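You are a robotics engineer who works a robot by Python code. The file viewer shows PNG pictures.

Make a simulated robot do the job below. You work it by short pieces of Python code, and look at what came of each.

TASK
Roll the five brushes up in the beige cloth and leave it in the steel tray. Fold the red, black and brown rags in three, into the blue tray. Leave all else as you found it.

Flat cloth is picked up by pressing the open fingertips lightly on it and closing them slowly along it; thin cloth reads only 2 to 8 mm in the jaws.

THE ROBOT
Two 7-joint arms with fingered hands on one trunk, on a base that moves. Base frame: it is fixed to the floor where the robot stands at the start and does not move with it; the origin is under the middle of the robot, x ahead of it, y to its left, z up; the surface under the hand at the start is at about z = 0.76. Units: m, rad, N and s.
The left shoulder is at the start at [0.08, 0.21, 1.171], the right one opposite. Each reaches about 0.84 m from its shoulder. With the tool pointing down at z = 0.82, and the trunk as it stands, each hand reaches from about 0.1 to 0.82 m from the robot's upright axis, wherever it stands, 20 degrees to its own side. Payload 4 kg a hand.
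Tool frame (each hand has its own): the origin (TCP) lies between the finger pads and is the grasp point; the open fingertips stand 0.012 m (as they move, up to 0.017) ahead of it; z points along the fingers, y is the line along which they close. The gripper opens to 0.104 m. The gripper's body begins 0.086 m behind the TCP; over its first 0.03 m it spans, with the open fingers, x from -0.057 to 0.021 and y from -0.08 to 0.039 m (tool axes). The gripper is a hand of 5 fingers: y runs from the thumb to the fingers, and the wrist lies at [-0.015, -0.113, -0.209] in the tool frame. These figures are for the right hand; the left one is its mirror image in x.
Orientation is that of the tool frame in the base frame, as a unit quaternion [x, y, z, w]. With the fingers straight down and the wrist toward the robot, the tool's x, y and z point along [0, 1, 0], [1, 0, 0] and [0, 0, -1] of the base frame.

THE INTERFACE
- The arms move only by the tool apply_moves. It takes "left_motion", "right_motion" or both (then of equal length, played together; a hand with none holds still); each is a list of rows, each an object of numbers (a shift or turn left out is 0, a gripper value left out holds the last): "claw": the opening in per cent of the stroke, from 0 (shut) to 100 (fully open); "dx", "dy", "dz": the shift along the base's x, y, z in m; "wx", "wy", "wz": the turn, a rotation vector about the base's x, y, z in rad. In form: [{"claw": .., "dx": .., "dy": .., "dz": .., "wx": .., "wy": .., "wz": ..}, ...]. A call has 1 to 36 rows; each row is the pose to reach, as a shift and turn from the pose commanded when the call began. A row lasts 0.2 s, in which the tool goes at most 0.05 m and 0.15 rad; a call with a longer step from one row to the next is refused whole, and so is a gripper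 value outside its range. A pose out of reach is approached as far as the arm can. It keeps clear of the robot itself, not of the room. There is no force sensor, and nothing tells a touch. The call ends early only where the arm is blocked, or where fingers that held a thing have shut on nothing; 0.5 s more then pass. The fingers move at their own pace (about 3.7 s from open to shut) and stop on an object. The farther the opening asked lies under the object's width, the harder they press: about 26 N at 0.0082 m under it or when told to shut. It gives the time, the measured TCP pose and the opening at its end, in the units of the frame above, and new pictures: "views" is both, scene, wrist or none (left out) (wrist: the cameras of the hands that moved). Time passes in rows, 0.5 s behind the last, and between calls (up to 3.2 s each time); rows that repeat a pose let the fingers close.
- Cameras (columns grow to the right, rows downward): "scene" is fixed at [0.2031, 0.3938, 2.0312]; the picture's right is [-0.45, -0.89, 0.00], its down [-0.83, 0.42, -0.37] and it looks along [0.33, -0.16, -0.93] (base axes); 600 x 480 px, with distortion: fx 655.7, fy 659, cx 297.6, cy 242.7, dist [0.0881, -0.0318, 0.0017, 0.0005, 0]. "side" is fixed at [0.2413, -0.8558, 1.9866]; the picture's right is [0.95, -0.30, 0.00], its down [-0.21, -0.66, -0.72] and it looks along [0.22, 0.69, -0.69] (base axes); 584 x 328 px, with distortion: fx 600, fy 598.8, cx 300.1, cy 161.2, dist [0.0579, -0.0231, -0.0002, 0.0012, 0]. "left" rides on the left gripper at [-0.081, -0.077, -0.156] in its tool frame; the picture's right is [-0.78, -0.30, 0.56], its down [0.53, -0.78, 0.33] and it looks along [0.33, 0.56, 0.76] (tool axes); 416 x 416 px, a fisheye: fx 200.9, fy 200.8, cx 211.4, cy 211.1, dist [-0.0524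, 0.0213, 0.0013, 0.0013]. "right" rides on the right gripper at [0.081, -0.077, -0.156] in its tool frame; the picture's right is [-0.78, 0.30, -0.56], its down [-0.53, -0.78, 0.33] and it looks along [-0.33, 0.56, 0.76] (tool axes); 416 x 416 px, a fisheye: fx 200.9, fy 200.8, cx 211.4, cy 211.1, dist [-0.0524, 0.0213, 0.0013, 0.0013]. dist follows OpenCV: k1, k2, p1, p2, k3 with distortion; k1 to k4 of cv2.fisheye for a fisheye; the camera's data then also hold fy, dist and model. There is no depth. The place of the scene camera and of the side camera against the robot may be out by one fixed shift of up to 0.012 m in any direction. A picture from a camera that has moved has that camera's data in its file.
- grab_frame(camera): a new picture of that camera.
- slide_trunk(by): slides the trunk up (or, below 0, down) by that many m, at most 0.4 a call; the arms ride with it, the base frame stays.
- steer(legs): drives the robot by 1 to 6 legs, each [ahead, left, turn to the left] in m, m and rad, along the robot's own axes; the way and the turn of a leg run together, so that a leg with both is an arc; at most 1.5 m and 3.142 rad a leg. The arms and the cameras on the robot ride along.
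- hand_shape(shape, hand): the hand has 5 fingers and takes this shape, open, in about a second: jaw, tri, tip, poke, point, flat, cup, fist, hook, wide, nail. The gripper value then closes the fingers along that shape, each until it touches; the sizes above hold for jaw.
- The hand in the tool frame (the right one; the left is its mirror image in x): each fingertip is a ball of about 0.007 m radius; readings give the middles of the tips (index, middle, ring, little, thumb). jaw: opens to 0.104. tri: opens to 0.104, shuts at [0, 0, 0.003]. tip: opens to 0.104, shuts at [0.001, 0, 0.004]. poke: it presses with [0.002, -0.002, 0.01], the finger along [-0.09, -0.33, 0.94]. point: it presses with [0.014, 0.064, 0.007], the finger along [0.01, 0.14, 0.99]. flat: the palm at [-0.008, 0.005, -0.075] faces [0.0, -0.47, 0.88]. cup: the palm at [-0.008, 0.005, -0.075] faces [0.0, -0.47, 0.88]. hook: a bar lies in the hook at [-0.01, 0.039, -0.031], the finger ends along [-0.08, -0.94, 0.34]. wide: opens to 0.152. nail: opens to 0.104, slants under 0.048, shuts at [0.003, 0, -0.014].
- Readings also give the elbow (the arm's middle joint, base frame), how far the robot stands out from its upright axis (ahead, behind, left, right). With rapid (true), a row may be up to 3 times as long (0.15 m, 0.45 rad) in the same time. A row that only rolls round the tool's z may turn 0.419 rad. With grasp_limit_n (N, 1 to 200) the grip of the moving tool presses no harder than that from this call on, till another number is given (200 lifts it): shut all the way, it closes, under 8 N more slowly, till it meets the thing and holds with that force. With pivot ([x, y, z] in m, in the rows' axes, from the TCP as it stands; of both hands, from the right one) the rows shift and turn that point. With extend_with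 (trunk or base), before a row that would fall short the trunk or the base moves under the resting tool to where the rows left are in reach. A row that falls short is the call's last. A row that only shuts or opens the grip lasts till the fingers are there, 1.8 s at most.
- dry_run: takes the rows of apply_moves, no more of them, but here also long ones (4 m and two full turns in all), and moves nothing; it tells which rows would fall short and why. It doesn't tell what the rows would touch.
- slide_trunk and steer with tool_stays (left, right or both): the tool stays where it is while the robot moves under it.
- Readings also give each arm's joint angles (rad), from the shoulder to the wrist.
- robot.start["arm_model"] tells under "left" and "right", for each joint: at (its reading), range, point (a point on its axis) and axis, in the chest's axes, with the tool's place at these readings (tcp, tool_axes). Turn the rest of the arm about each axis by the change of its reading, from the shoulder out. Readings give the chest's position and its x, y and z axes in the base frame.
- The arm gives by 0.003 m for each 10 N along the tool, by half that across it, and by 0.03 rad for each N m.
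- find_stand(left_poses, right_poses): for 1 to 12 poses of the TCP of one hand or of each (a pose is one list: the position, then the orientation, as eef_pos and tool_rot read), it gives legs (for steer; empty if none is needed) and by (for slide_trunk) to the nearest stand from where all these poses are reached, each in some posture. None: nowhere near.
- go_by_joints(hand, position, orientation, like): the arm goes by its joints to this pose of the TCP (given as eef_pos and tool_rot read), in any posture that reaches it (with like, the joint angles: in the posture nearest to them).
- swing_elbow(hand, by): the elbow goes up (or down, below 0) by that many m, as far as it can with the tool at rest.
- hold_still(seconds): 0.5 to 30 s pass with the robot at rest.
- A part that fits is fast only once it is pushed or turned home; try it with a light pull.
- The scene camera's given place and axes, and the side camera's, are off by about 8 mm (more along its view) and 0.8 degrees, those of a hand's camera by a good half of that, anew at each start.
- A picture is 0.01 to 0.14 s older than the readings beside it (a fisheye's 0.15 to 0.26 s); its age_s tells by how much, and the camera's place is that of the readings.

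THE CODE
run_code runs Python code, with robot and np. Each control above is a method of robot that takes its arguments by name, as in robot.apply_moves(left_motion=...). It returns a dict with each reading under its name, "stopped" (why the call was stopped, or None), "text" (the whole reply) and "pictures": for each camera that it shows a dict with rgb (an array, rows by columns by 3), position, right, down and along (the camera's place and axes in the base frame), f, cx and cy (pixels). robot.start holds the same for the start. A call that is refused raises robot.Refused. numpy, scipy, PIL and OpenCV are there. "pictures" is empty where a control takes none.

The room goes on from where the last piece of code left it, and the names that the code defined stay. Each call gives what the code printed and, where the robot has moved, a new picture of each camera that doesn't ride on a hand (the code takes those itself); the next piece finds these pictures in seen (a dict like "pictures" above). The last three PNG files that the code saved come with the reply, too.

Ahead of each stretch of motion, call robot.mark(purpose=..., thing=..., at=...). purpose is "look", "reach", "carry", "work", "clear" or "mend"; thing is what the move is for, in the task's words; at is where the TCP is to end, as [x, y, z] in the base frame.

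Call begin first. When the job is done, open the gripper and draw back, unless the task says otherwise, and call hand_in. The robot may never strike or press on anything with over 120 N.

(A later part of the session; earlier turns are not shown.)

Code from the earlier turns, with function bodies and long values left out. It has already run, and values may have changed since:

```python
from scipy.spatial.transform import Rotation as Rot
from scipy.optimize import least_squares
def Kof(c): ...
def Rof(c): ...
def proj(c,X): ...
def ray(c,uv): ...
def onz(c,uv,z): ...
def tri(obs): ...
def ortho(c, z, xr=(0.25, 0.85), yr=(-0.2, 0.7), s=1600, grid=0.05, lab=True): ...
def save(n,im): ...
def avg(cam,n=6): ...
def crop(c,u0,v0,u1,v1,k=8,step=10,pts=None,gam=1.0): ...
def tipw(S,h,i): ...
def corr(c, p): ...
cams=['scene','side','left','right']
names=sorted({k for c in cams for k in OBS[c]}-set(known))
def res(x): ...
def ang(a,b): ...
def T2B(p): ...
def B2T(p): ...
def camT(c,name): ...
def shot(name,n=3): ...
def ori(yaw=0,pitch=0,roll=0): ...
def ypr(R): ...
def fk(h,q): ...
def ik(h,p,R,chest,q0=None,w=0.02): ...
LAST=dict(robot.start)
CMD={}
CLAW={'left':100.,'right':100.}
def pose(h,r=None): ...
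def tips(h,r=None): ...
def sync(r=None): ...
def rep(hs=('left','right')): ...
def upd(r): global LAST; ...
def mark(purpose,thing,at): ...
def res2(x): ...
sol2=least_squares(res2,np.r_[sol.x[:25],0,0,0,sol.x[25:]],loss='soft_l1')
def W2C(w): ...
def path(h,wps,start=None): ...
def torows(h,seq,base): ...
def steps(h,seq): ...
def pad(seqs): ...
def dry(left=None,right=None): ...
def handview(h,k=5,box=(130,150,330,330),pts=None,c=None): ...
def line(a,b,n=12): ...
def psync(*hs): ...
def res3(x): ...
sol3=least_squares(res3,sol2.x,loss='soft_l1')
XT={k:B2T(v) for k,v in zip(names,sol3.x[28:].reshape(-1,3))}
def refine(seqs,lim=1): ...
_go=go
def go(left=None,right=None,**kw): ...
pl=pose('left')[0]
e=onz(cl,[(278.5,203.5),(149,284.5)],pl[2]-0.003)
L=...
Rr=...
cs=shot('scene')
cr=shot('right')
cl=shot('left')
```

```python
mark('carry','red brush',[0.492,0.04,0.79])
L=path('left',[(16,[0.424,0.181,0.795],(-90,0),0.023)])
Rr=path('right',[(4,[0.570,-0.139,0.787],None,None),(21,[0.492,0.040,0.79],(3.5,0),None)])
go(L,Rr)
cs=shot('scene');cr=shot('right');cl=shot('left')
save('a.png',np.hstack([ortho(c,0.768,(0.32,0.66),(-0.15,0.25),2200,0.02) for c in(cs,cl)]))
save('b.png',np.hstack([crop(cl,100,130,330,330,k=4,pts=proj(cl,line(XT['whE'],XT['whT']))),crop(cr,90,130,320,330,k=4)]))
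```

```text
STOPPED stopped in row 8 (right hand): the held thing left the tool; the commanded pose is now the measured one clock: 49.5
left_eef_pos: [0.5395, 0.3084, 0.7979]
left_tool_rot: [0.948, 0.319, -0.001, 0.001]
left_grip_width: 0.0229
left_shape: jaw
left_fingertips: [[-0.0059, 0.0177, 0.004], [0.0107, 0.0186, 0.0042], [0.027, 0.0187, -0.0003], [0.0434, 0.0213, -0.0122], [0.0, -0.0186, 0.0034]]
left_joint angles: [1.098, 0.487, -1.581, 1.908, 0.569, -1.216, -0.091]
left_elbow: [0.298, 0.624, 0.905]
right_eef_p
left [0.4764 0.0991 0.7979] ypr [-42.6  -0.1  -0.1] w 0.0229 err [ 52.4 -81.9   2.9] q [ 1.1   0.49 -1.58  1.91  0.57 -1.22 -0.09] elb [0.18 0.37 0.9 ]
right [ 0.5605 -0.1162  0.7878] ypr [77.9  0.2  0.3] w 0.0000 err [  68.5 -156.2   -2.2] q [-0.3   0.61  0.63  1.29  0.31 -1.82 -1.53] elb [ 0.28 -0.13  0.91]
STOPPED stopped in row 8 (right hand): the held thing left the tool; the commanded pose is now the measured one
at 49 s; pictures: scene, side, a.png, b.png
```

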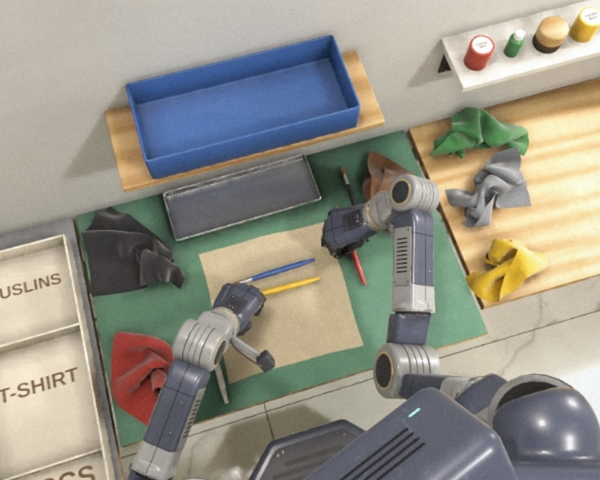

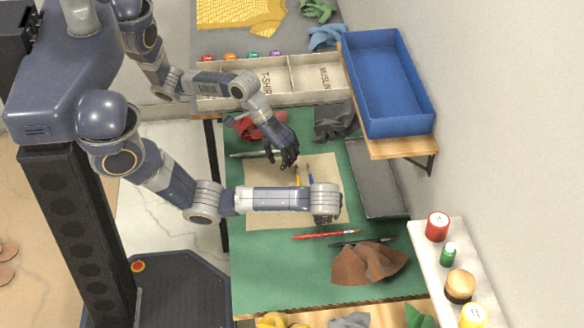

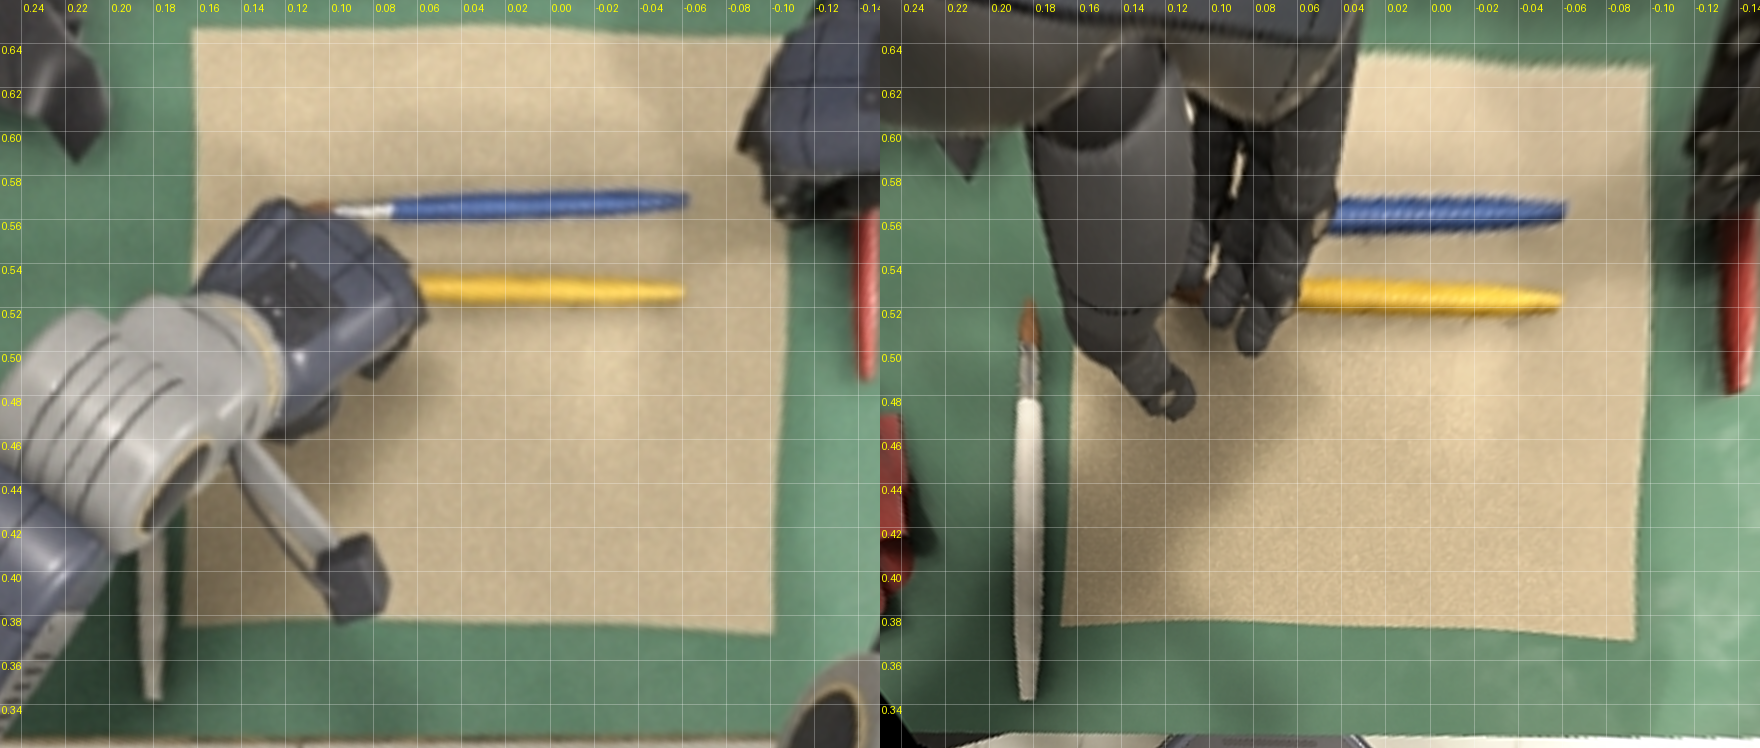

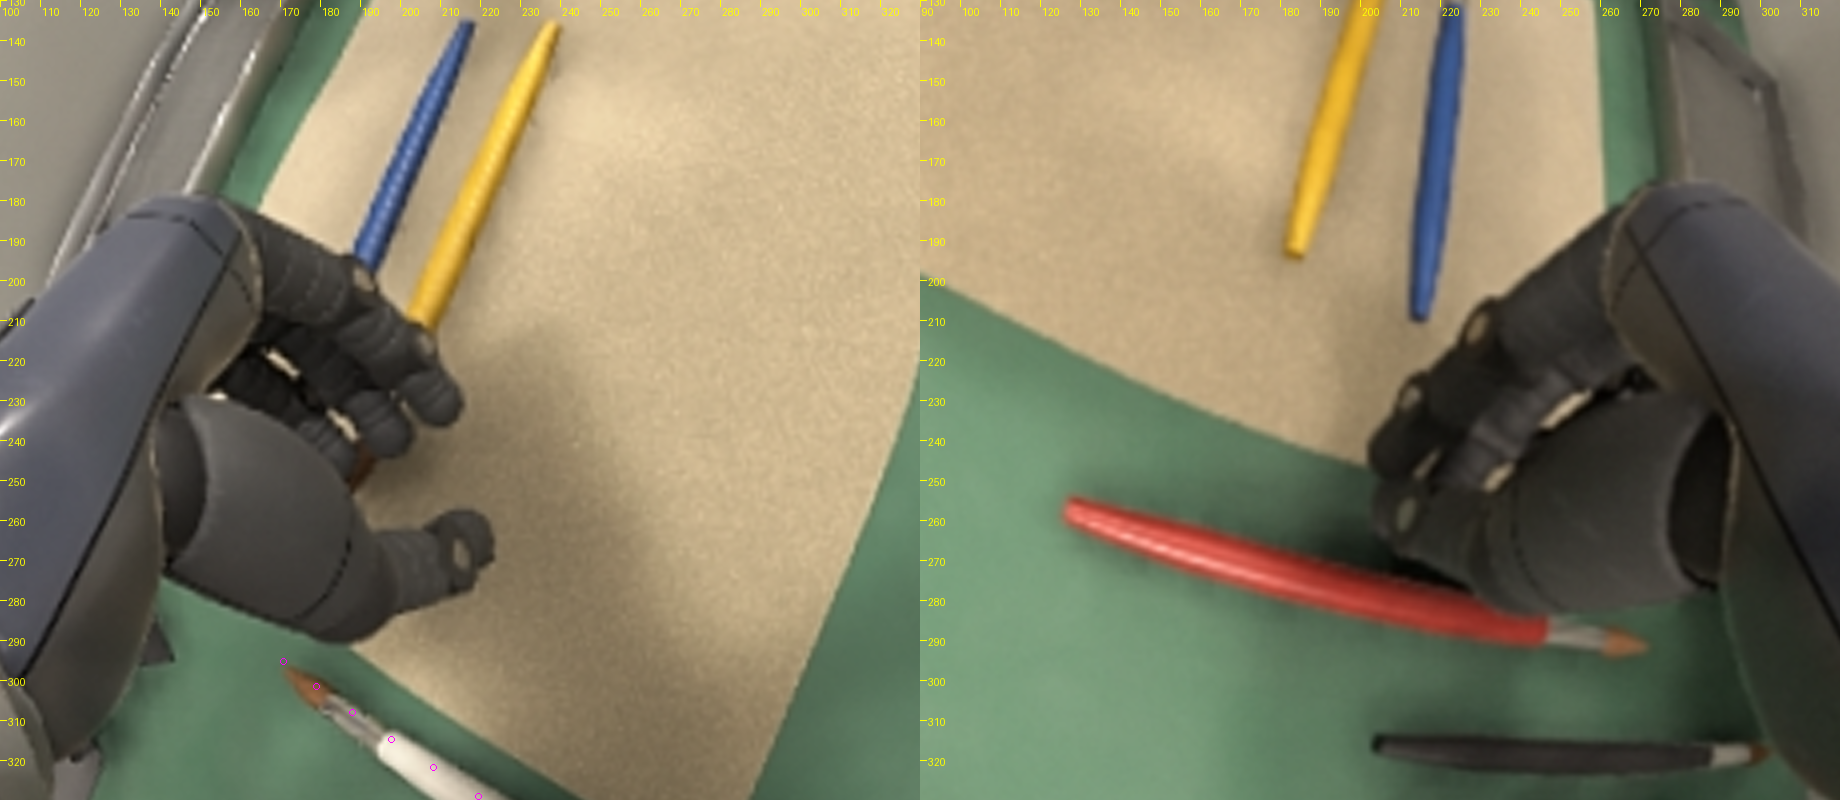

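```python
cr=shot('right');e=onz(cr,[(126.5,257.5),(271,291.5)],0.7665);print('red',e,np.degrees(np.arctan2(e[1,1]-e[0,1],e[1,0]-e[0,0])))
ry=np.degrees(np.arctan2(e[1,1]-e[0,1],e[1,0]-e[0,0]));rp=e[0]+(e[1]-e[0])/np.linalg.norm(e[1]-e[0])*0.080
mark('mend','red brush',[rp[0],rp[1],0.785])
upd(robot.hand_shape(shape='nail',hand='right'));upd(robot.hand_shape(shape='nail',hand='left'));sync();CLAW.update(left=100.,right=100.)
print(LAST['right_fingertips'])
L=path('left',[(15,[0.422,0.181,0.785],(-90,0),0.023)])
Rr=path('right',[(15,[rp[0],rp[1],0.782],(90+ry,0),0.023)])
go(L,Rr,grasp_limit_n=20)
print(LAST['right_fingertips'],LAST['left_fingertips']);print(tips('right'),tips('left'))
cr=shot('right');cl=shot('left')
save('b.png',np.hstack([crop(cl,100,130,330,330,k=4,pts=proj(cl,np.vstack([tips('left'),line(XT['whE'],XT['whT'])]))),crop(cr,90,130,320,330,k=4,pts=proj(cr,np.vstack([tips('right'),line(*e)])))]))
```

```text
red [[ 0.4873 -0.1411  0.7665]
 [ 0.6709 -0.1418  0.7665]] -0.1999179223397375
[[0.0003, 0.0579, 0.0025], [-0.0087, -0.004, -0.047], [-0.0247, -0.0072, -0.0552], [-0.0368, -0.0073, -0.0614], [0.0002, -0.0585, 0.002]]
left [0.4213 0.1816 0.7843] ypr [-89.9   0.    0.1] w 0.0270 err [-0.7  0.6 -0.7] q [ 1.3   0.78 -1.66  1.76  1.36 -1.35 -1.14] elb [0.17 0.44 0.96]
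right [ 0.5667 -0.1403  0.7821] ypr [89.6  0.   0.3] w 0.0267 err [-0.6  1.1  0.1] q [-0.17  0.69  0.56  1.13  0.29 -1.9  -1.75] elb [ 0.31 -0.15  0.93]
wall 4s clock 55.0
[[0.0022, 0.019, -0.0144], [-0.0087, -0.004, -0.047], [-0.0254, -0.0073, -0.0553], [-0.0362, -0.0081, -0.0621], [0.0024, -0.0209, -0.015]] [[-0.0015, 0.0197, -0.0138], [0.0088, -0.0045, -0.0465], [0.0246, -0.0073, -0.0543], [0.0376, -0.0086, -0.0621], [-0.0017, -0.0212, -0.015]]
[[ 0.5647 -0.1213  0.7965]
 [ 0.5756 -0.1444  0.829 ]
 [ 0.5924 -0.1478  0.8373]
 [ 0.6032 -0.1486  0.844 ]
 [ 0.5642 -0.1612  0.7971]] [[0.4198 0.1619 0.7981]
 [0.43   0.1861 0.8308]
 [0.4458 0.1889 0.8387]
 [0.4587 0.1903 0.8465]
 [0.4195 0.2028 0.7993]]
at 55 s; pictures: scene, side, b.png
```

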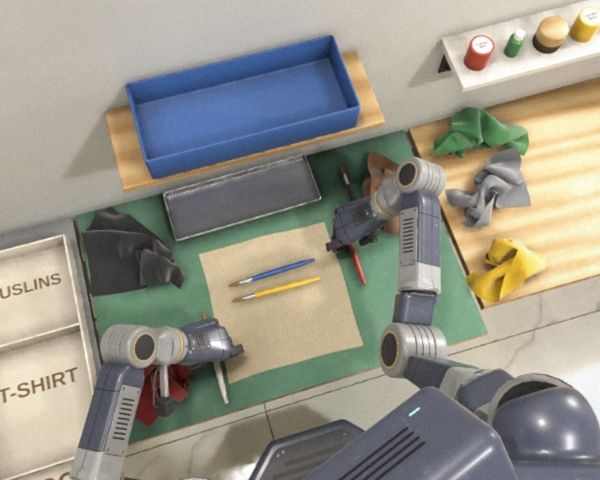

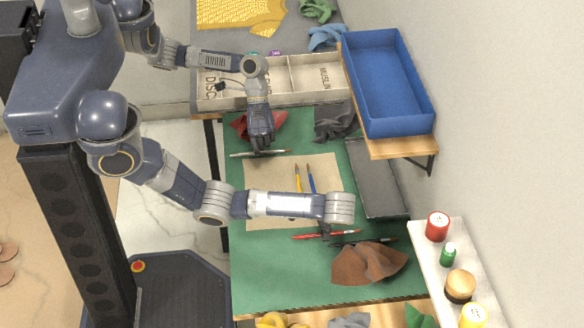

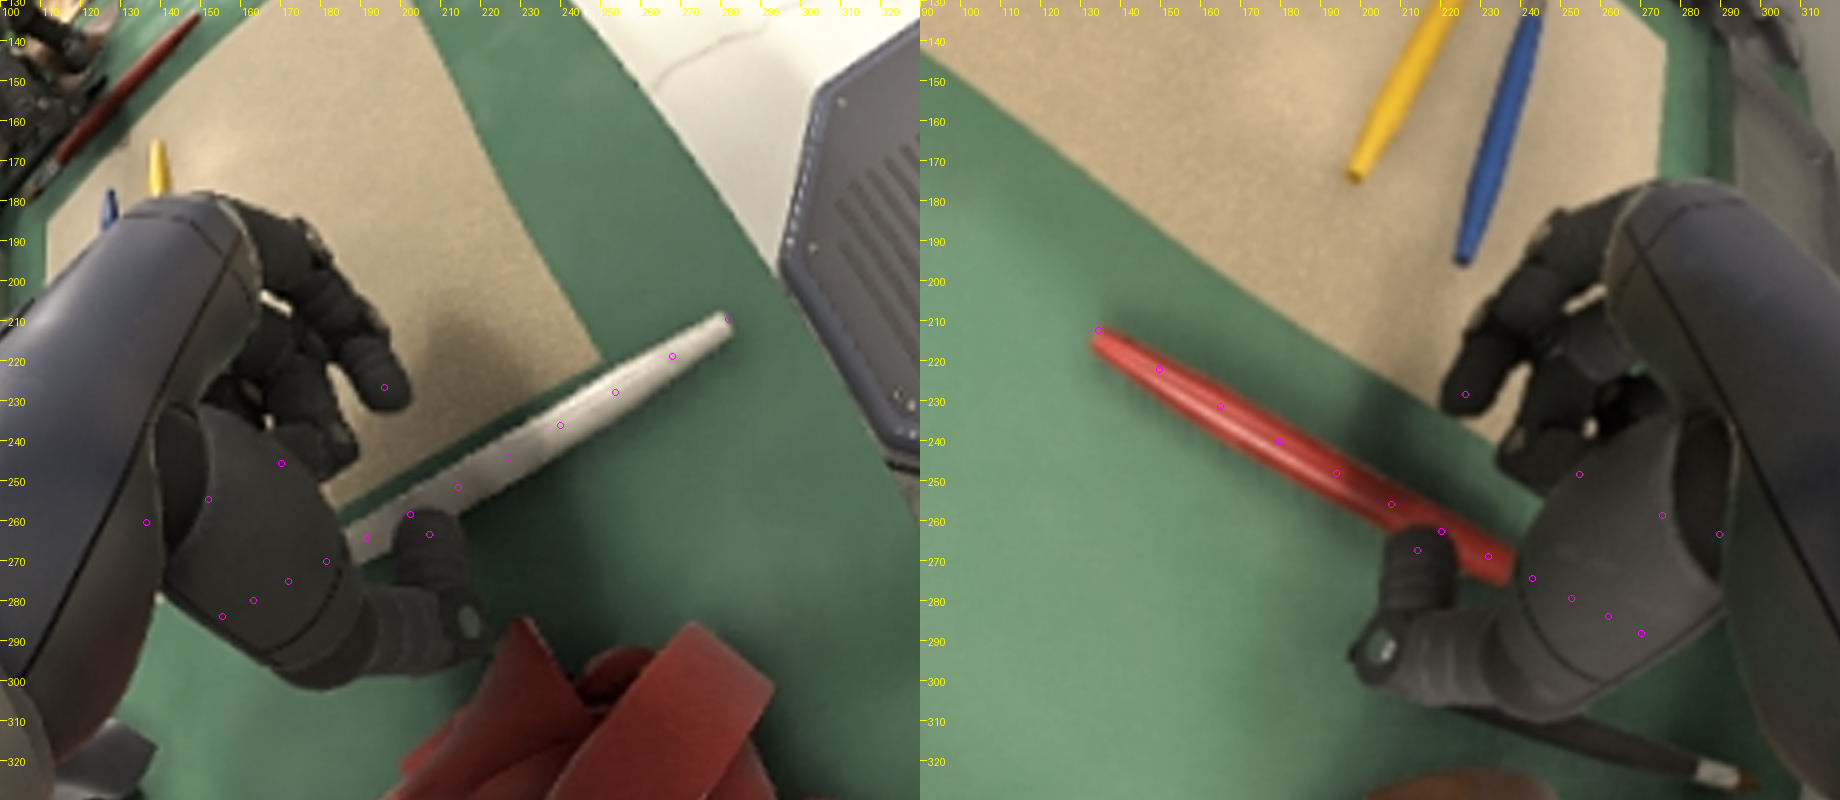

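```python
mark('reach','white and red brushes',[0.567,-0.1415,0.751])
L=path('left',[(5,[0.422,0.1805,0.7515],None,0.017),(6,[0.422,0.1805,0.751],None,0.017)])
Rr=path('right',[(5,[0.5675,-0.1420,0.7515],None,0.018),(6,[0.5675,-0.1420,0.751],None,0.018)])
go(L,Rr);print(tips('right')[[0,4]],tips('left')[[0,4]])
go(path('left',[(1,None,None,0.0)]),path('right',[(1,None,None,0.0)]),grasp_limit_n=5)
print(tips('right')[[0,4]],tips('left')[[0,4]])
cr=shot('right');cl=shot('left')
save('b.png',np.hstack([crop(cl,100,130,330,330,k=4),crop(cr,90,130,320,330,k=4)]))
```

```text
left [0.4212 0.1803 0.7526] ypr [-89.8  -0.2   0.1] w 0.0167 err [-0.8 -0.2  1.6] q [ 1.32  0.73 -1.71  1.69  1.32 -1.3  -1.21] elb [0.17 0.43 0.95]
right [ 0.567  -0.1414  0.7526] ypr [89.8 -0.2  0.2] w 0.0174 err [-0.5  0.6  1.6] q [-0.15  0.67  0.56  1.05  0.3  -1.82 -1.8 ] elb [ 0.3  -0.15  0.92]
wall 7s clock 56.7
[[ 0.5644 -0.1266  0.7663]
 [ 0.5646 -0.1574  0.7678]] [[0.4187 0.1659 0.7673]
 [0.4191 0.1957 0.7669]]
left [0.4212 0.18   0.7524] ypr [-89.8  -0.2   0.1] w 0.0099 err [-0.8 -0.5  1.4] q [ 1.32  0.73 -1.71  1.69  1.32 -1.3  -1.21] elb [0.17 0.43 0.95]
right [ 0.5665 -0.1411  0.7525] ypr [89.8 -0.2  0.2] w 0.0093 err [-1.   0.9  1.5] q [-0.15  0.67  0.56  1.05  0.3  -1.82 -1.79] elb [ 0.3  -0.15  0.92]
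wall 10s clock 58.0
[[ 0.5639 -0.1311  0.7666]
 [ 0.5649 -0.1539  0.7686]] [[0.4165 0.1698 0.7679]
 [0.4194 0.1931 0.767 ]]
at 58 s; pictures: scene, side, b.png
```

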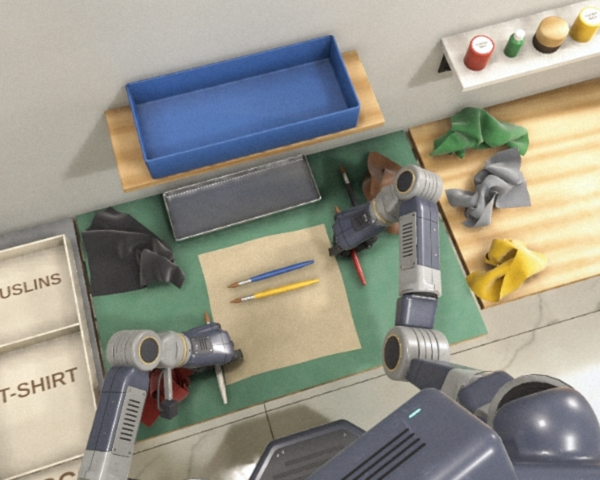

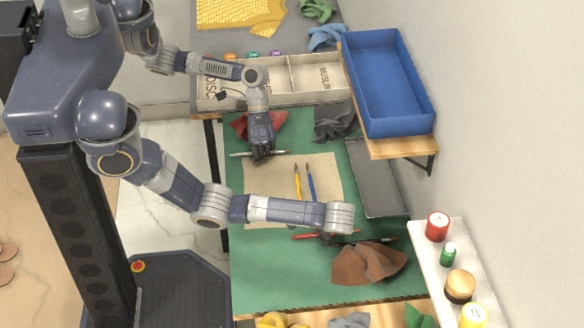

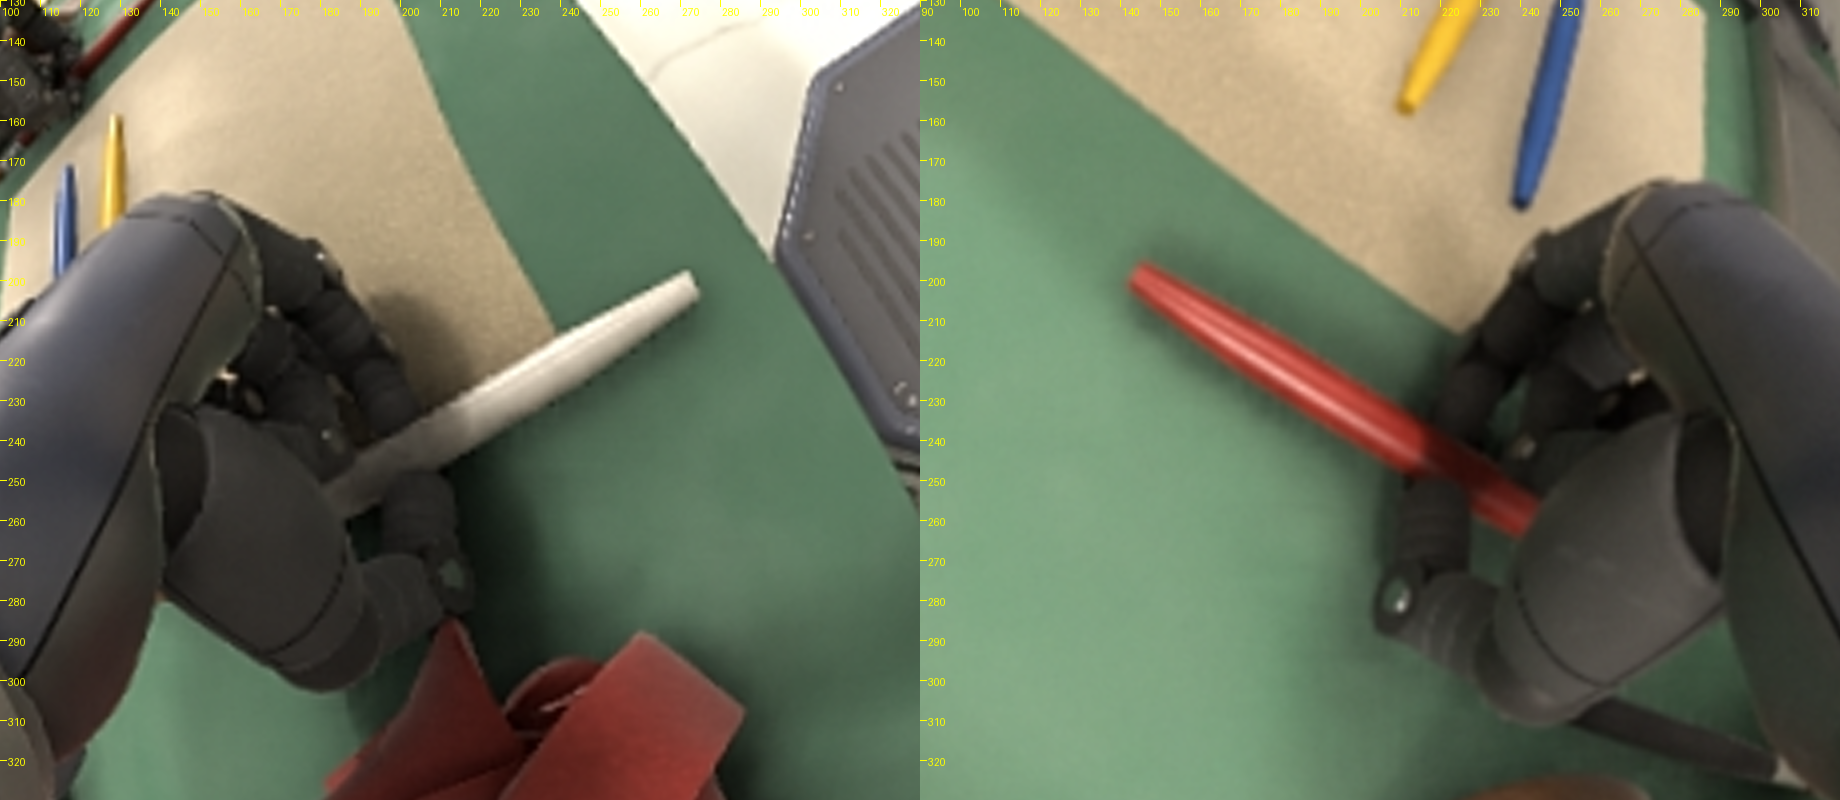

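```python
mark('carry','red and white brushes',[0.5675,-0.142,0.78])
go(path('left',[(5,[0.422,0.1805,0.779],None,None)]),path('right',[(5,[0.5675,-0.1420,0.779],None,None)]))
cs=shot('scene');cd=shot('side');cr=shot('right');cl=shot('left')
save('b.png',np.hstack([crop(cl,100,130,330,330,k=4),crop(cr,90,130,320,330,k=4)]))
save('a.png',np.hstack([crop(cd,210,120,410,260,k=5),ortho(cs,0.767,(0.32,0.67),(-0.22,0.23),2000,0.02)[:700]]))
```

```text
left [0.4222 0.1806 0.7784] ypr [-89.8   0.    0.1] w 0.0093 err [ 0.2  0.1 -0.6] q [ 1.3   0.76 -1.66  1.75  1.34 -1.35 -1.15] elb [0.17 0.44 0.95]
right [ 0.5676 -0.1417  0.7788] ypr [89.8 -0.1  0.4] w 0.0077 err [ 0.1  0.3 -0.2] q [-0.16  0.69  0.55  1.11  0.3  -1.89 -1.75] elb [ 0.31 -0.15  0.93]
wall 7s clock 59.6
at 60 s; pictures: scene, side, b.png, a.png
```

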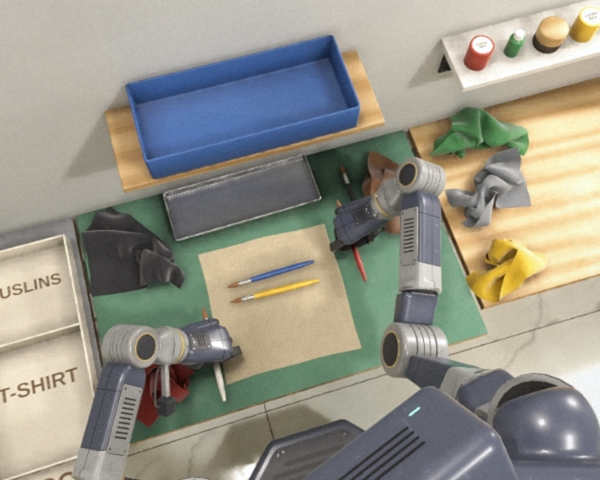

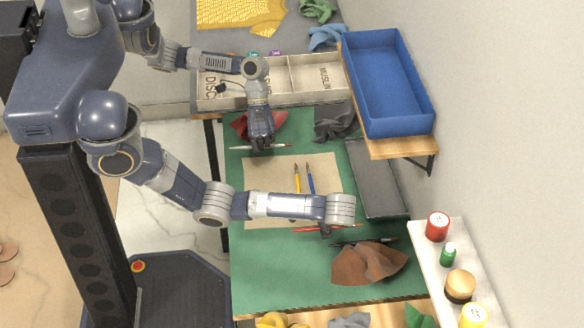

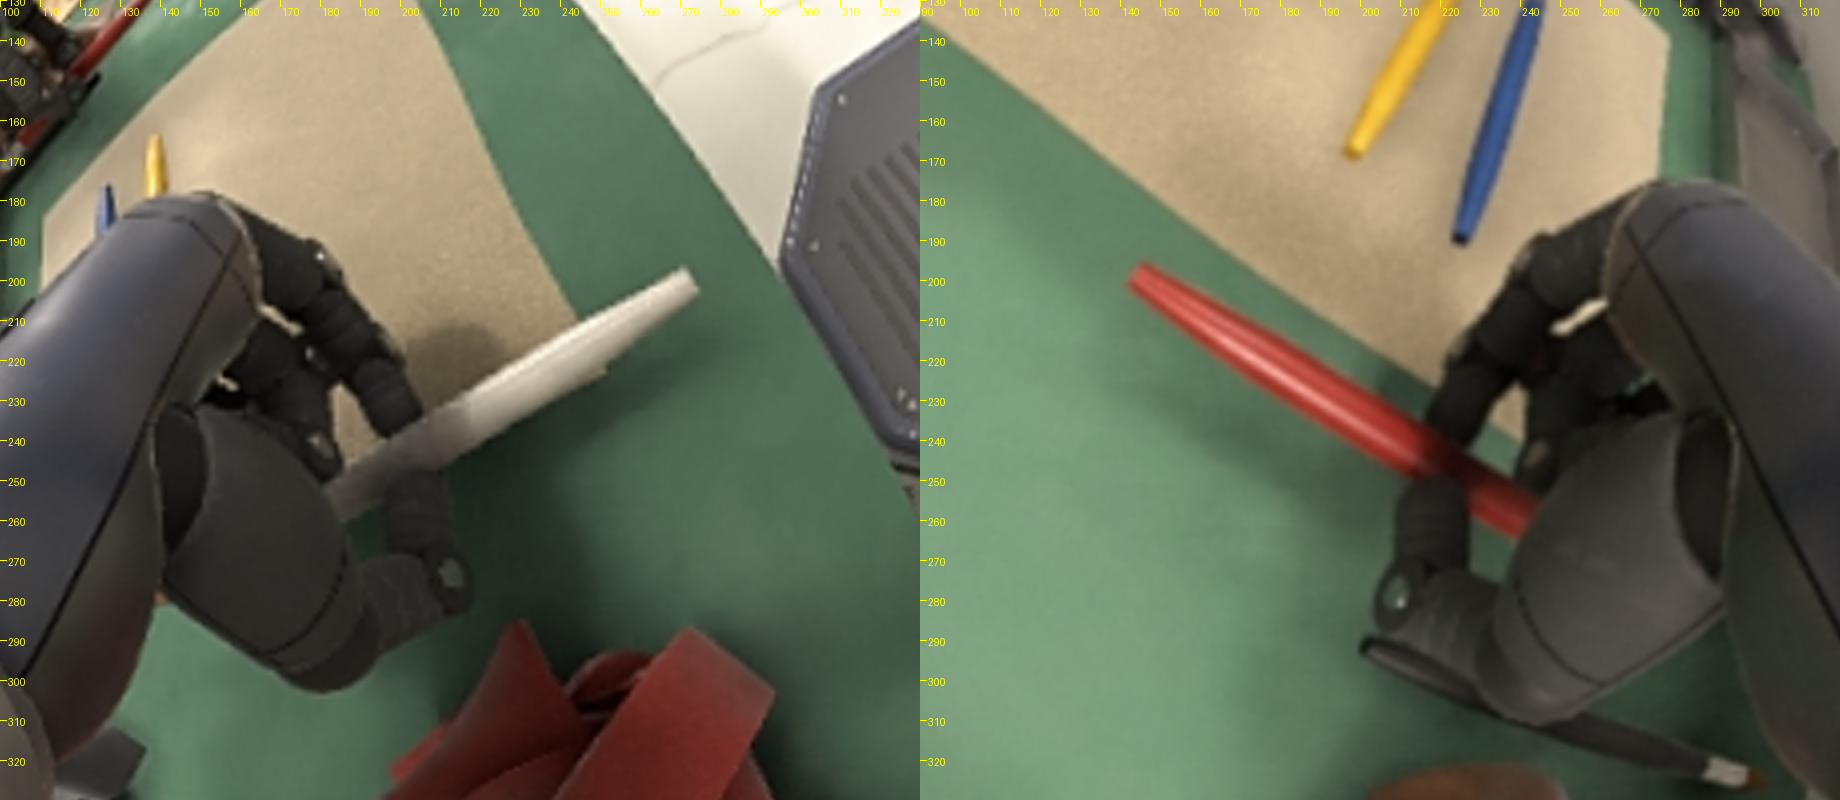

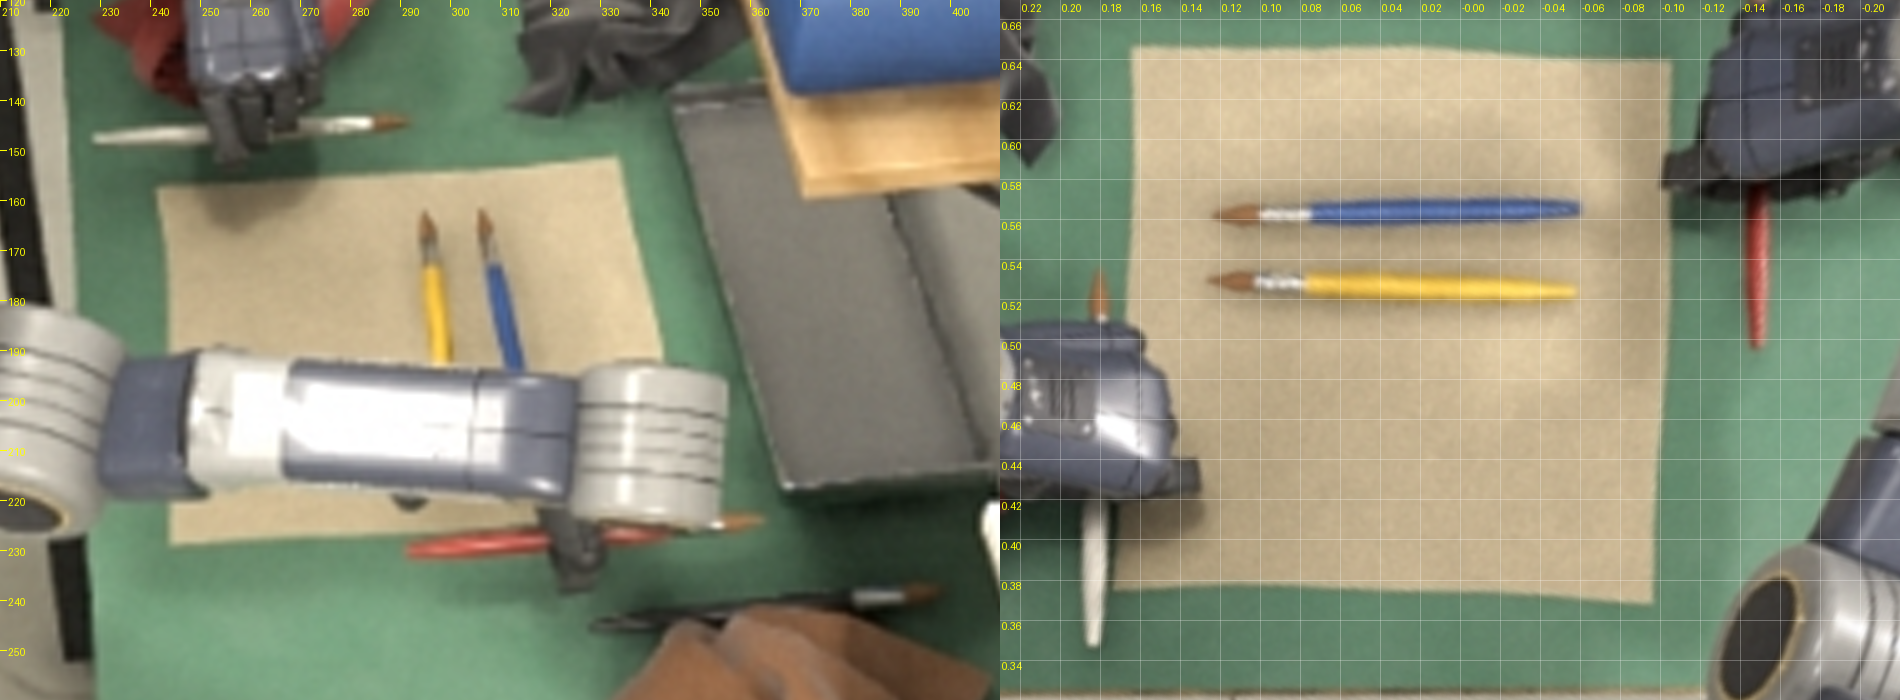

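```python
mark('carry','white brush',[0.545,0.021,0.767])
go(left=path('left',[(15,[0.540,0.024,0.782],(1,0),None),(18,[0.545,0.021,0.768],None,None)]))
print(tips('left')[[0,4]])
cs=shot('scene');cr=shot('right');cl=shot('left')
save('b.png',np.hstack([crop(cl,100,130,330,330,k=4),crop(cr,120,30,320,230,k=4)]))
save('a.png',np.hstack([ortho(cs,z,(0.48,0.62),(-0.10,0.16),3500,0.02) for z in(0.768,0.7825)]))
```

```text
left [0.5447 0.0205 0.7673] ypr [1.  0.  0.3] w 0.0093 err [-0.3 -0.5 -0.7] q [ 0.22  0.54 -1.17  1.54 -0.05 -1.39  1.  ] elb [0.28 0.28 0.91]
wall 8s clock 64.7
[[0.556  0.017  0.7811]
 [0.5317 0.0185 0.782 ]]
at 65 s; pictures: scene, side, b.png, a.png
```

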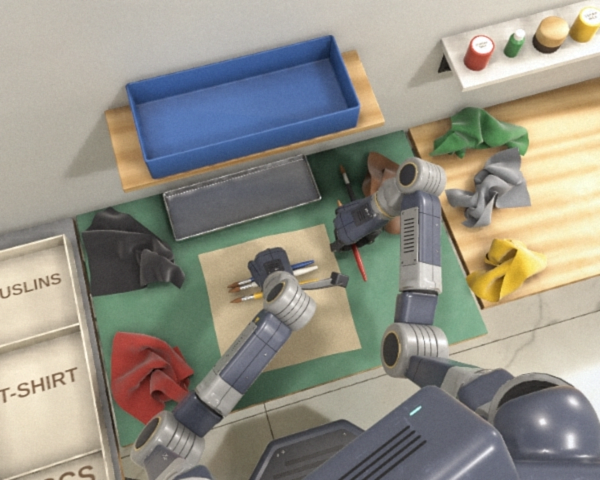

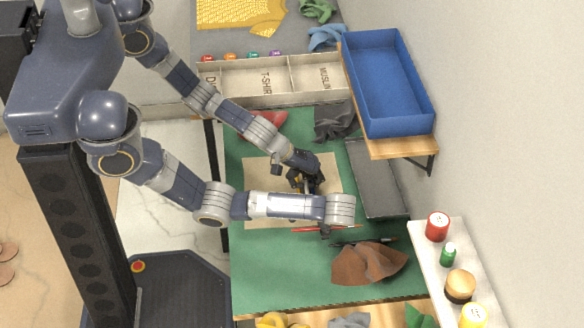

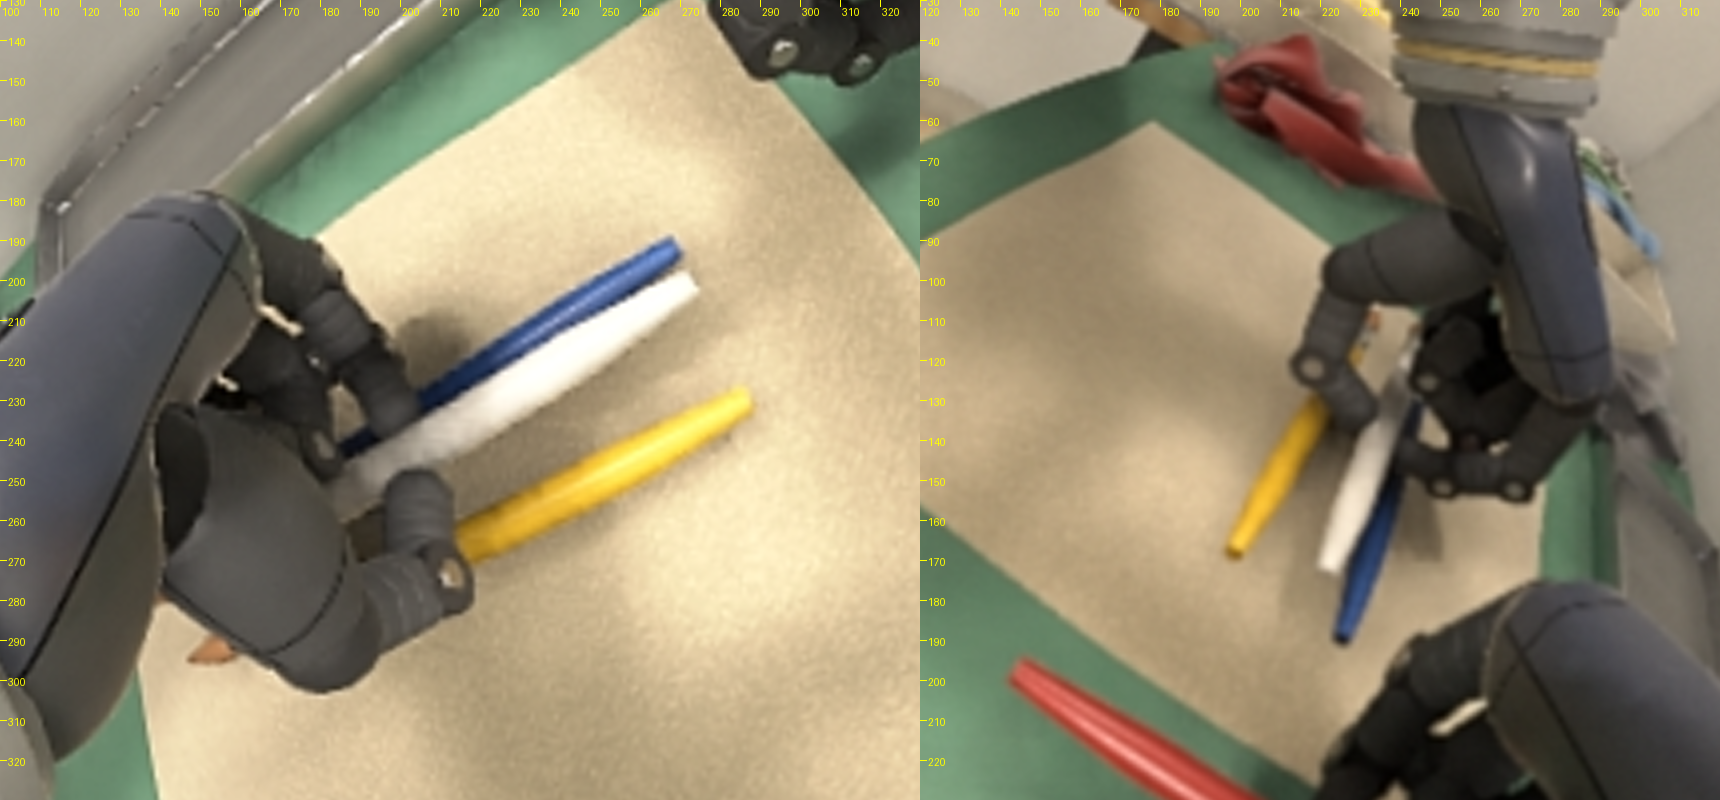

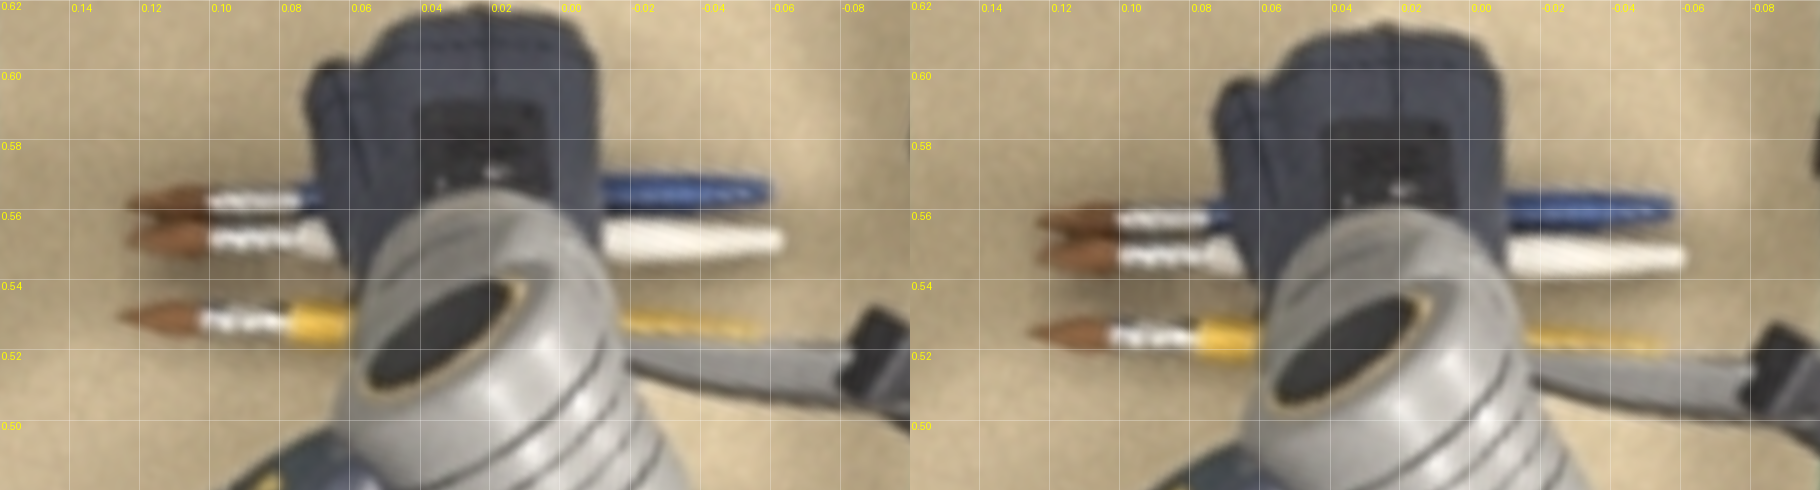

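```python
mark('carry','white brush',[0.545,0.021,0.767])
go(left=path('left',[(1,None,None,0.017),(4,[0.545,0.021,0.792],None,0.02)]))
upd(robot.hand_shape(shape='jaw',hand='left'));psync('left');CLAW['left']=100.
cs=shot('scene');cr=shot('right');cl=shot('left')
save('b.png',np.hstack([crop(cl,100,130,330,330,k=4),crop(cr,120,30,320,230,k=4)]))
save('a.png',np.hstack([ortho(c,0.768,(0.48,0.62),(-0.10,0.16),3500,0.02) for c in(cs,cl)]))
```

```text
left [0.5444 0.0205 0.7922] ypr [ 1.  -0.1  0.2] w 0.0195 err [-0.6 -0.5  0.2] q [ 0.21  0.57 -1.14  1.59 -0.02 -1.46  0.99] elb [0.28 0.28 0.91]
wall 7s clock 66.5
at 67 s; pictures: scene, side, b.png, a.png
```

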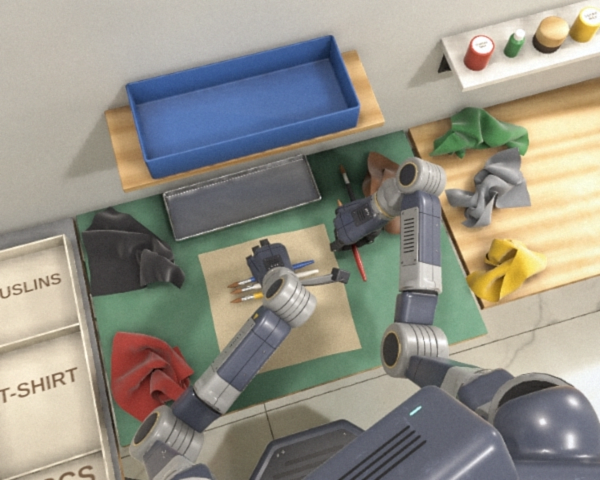

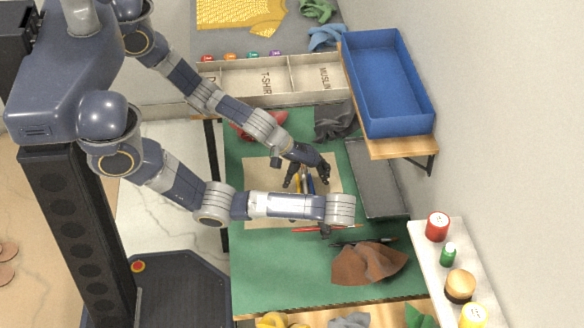

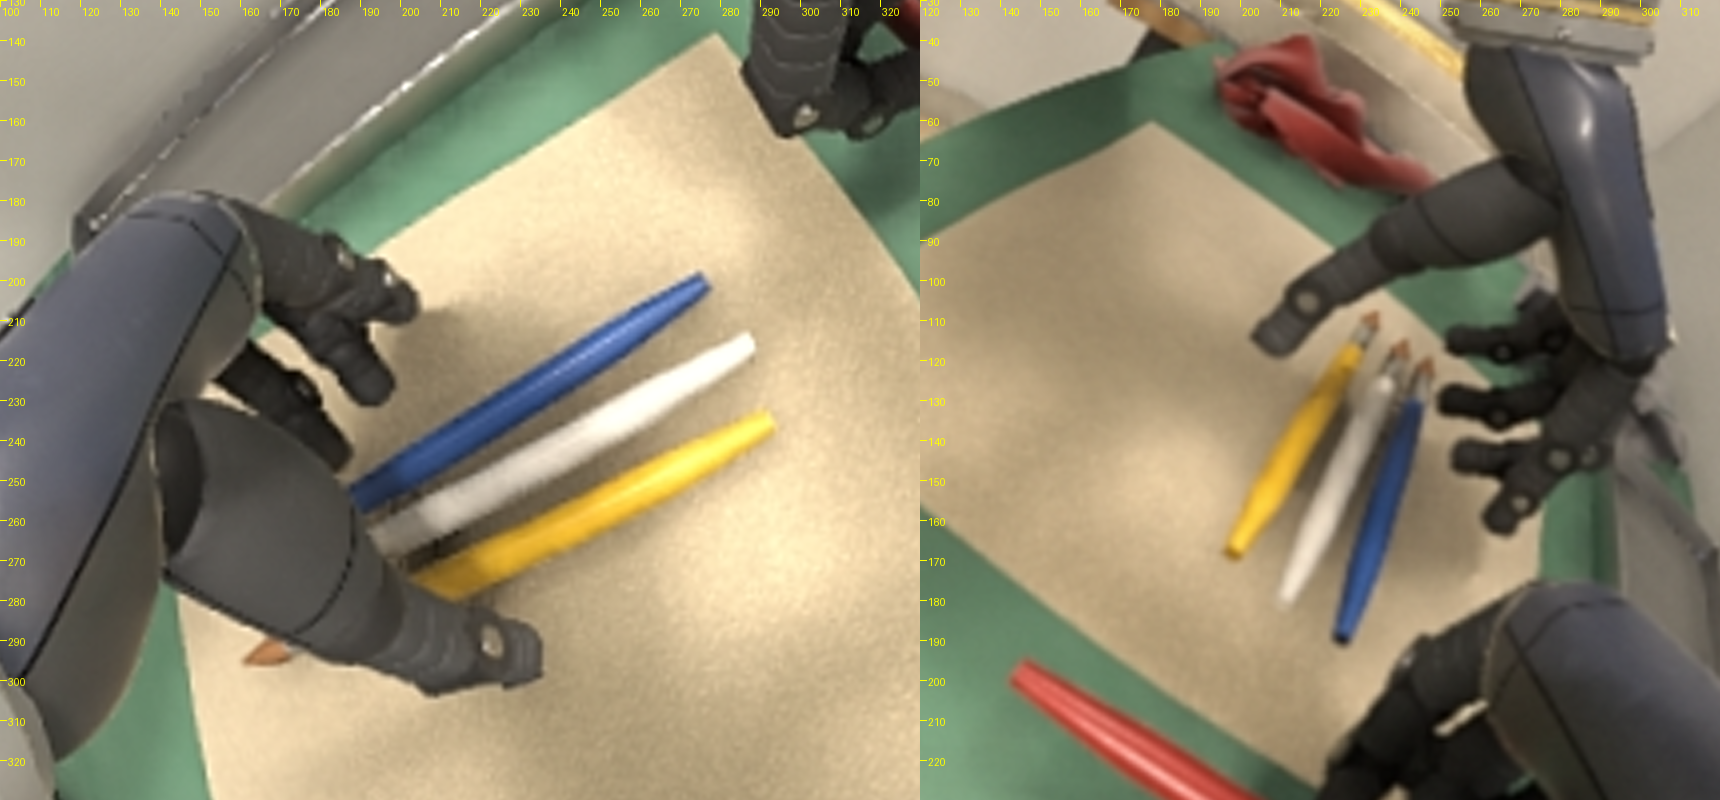

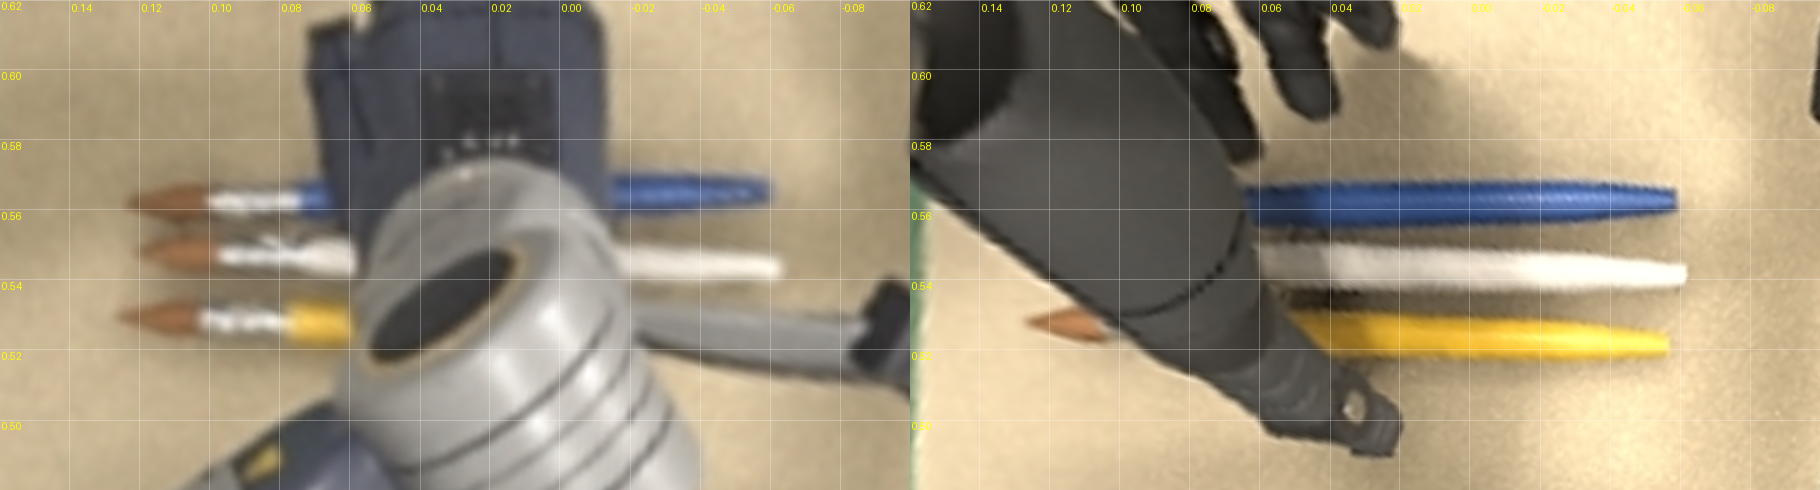

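```python
mark('work','draw the brushes together',[0.543,0.018,0.775])
go(left=path('left',[(8,[0.543,0.018,0.7752],(-1.3,0),0.060),(13,[0.543,0.018,0.775],None,0.034),(15,[0.543,0.018,0.7751],None,0.034)]),grasp_limit_n=4)
print(tips('left'))
cs=shot('scene');cr=shot('right');cl=shot('left')
save('b.png',np.hstack([crop(cl,100,130,330,330,k=4),crop(cr,120,30,320,230,k=4)]))
save('a.png',np.hstack([ortho(c,0.768,(0.48,0.62),(-0.10,0.16),3500,0.02) for c in(cs,cl)]))
```

```text
left [0.5432 0.0175 0.7747] ypr [-1.2  0.   0.3] w 0.0347 err [ 0.2 -0.5 -0.4] q [ 0.22  0.54 -1.16  1.56 -0.03 -1.39  0.96] elb [0.28 0.28 0.91]
wall 30s clock 71.8
[[0.5671 0.0107 0.7706]
 [0.5673 0.0281 0.7705]
 [0.569  0.0442 0.7747]
 [0.5711 0.0596 0.7865]
 [0.5187 0.0175 0.7712]]
at 72 s; pictures: scene, side, b.png, a.png
```

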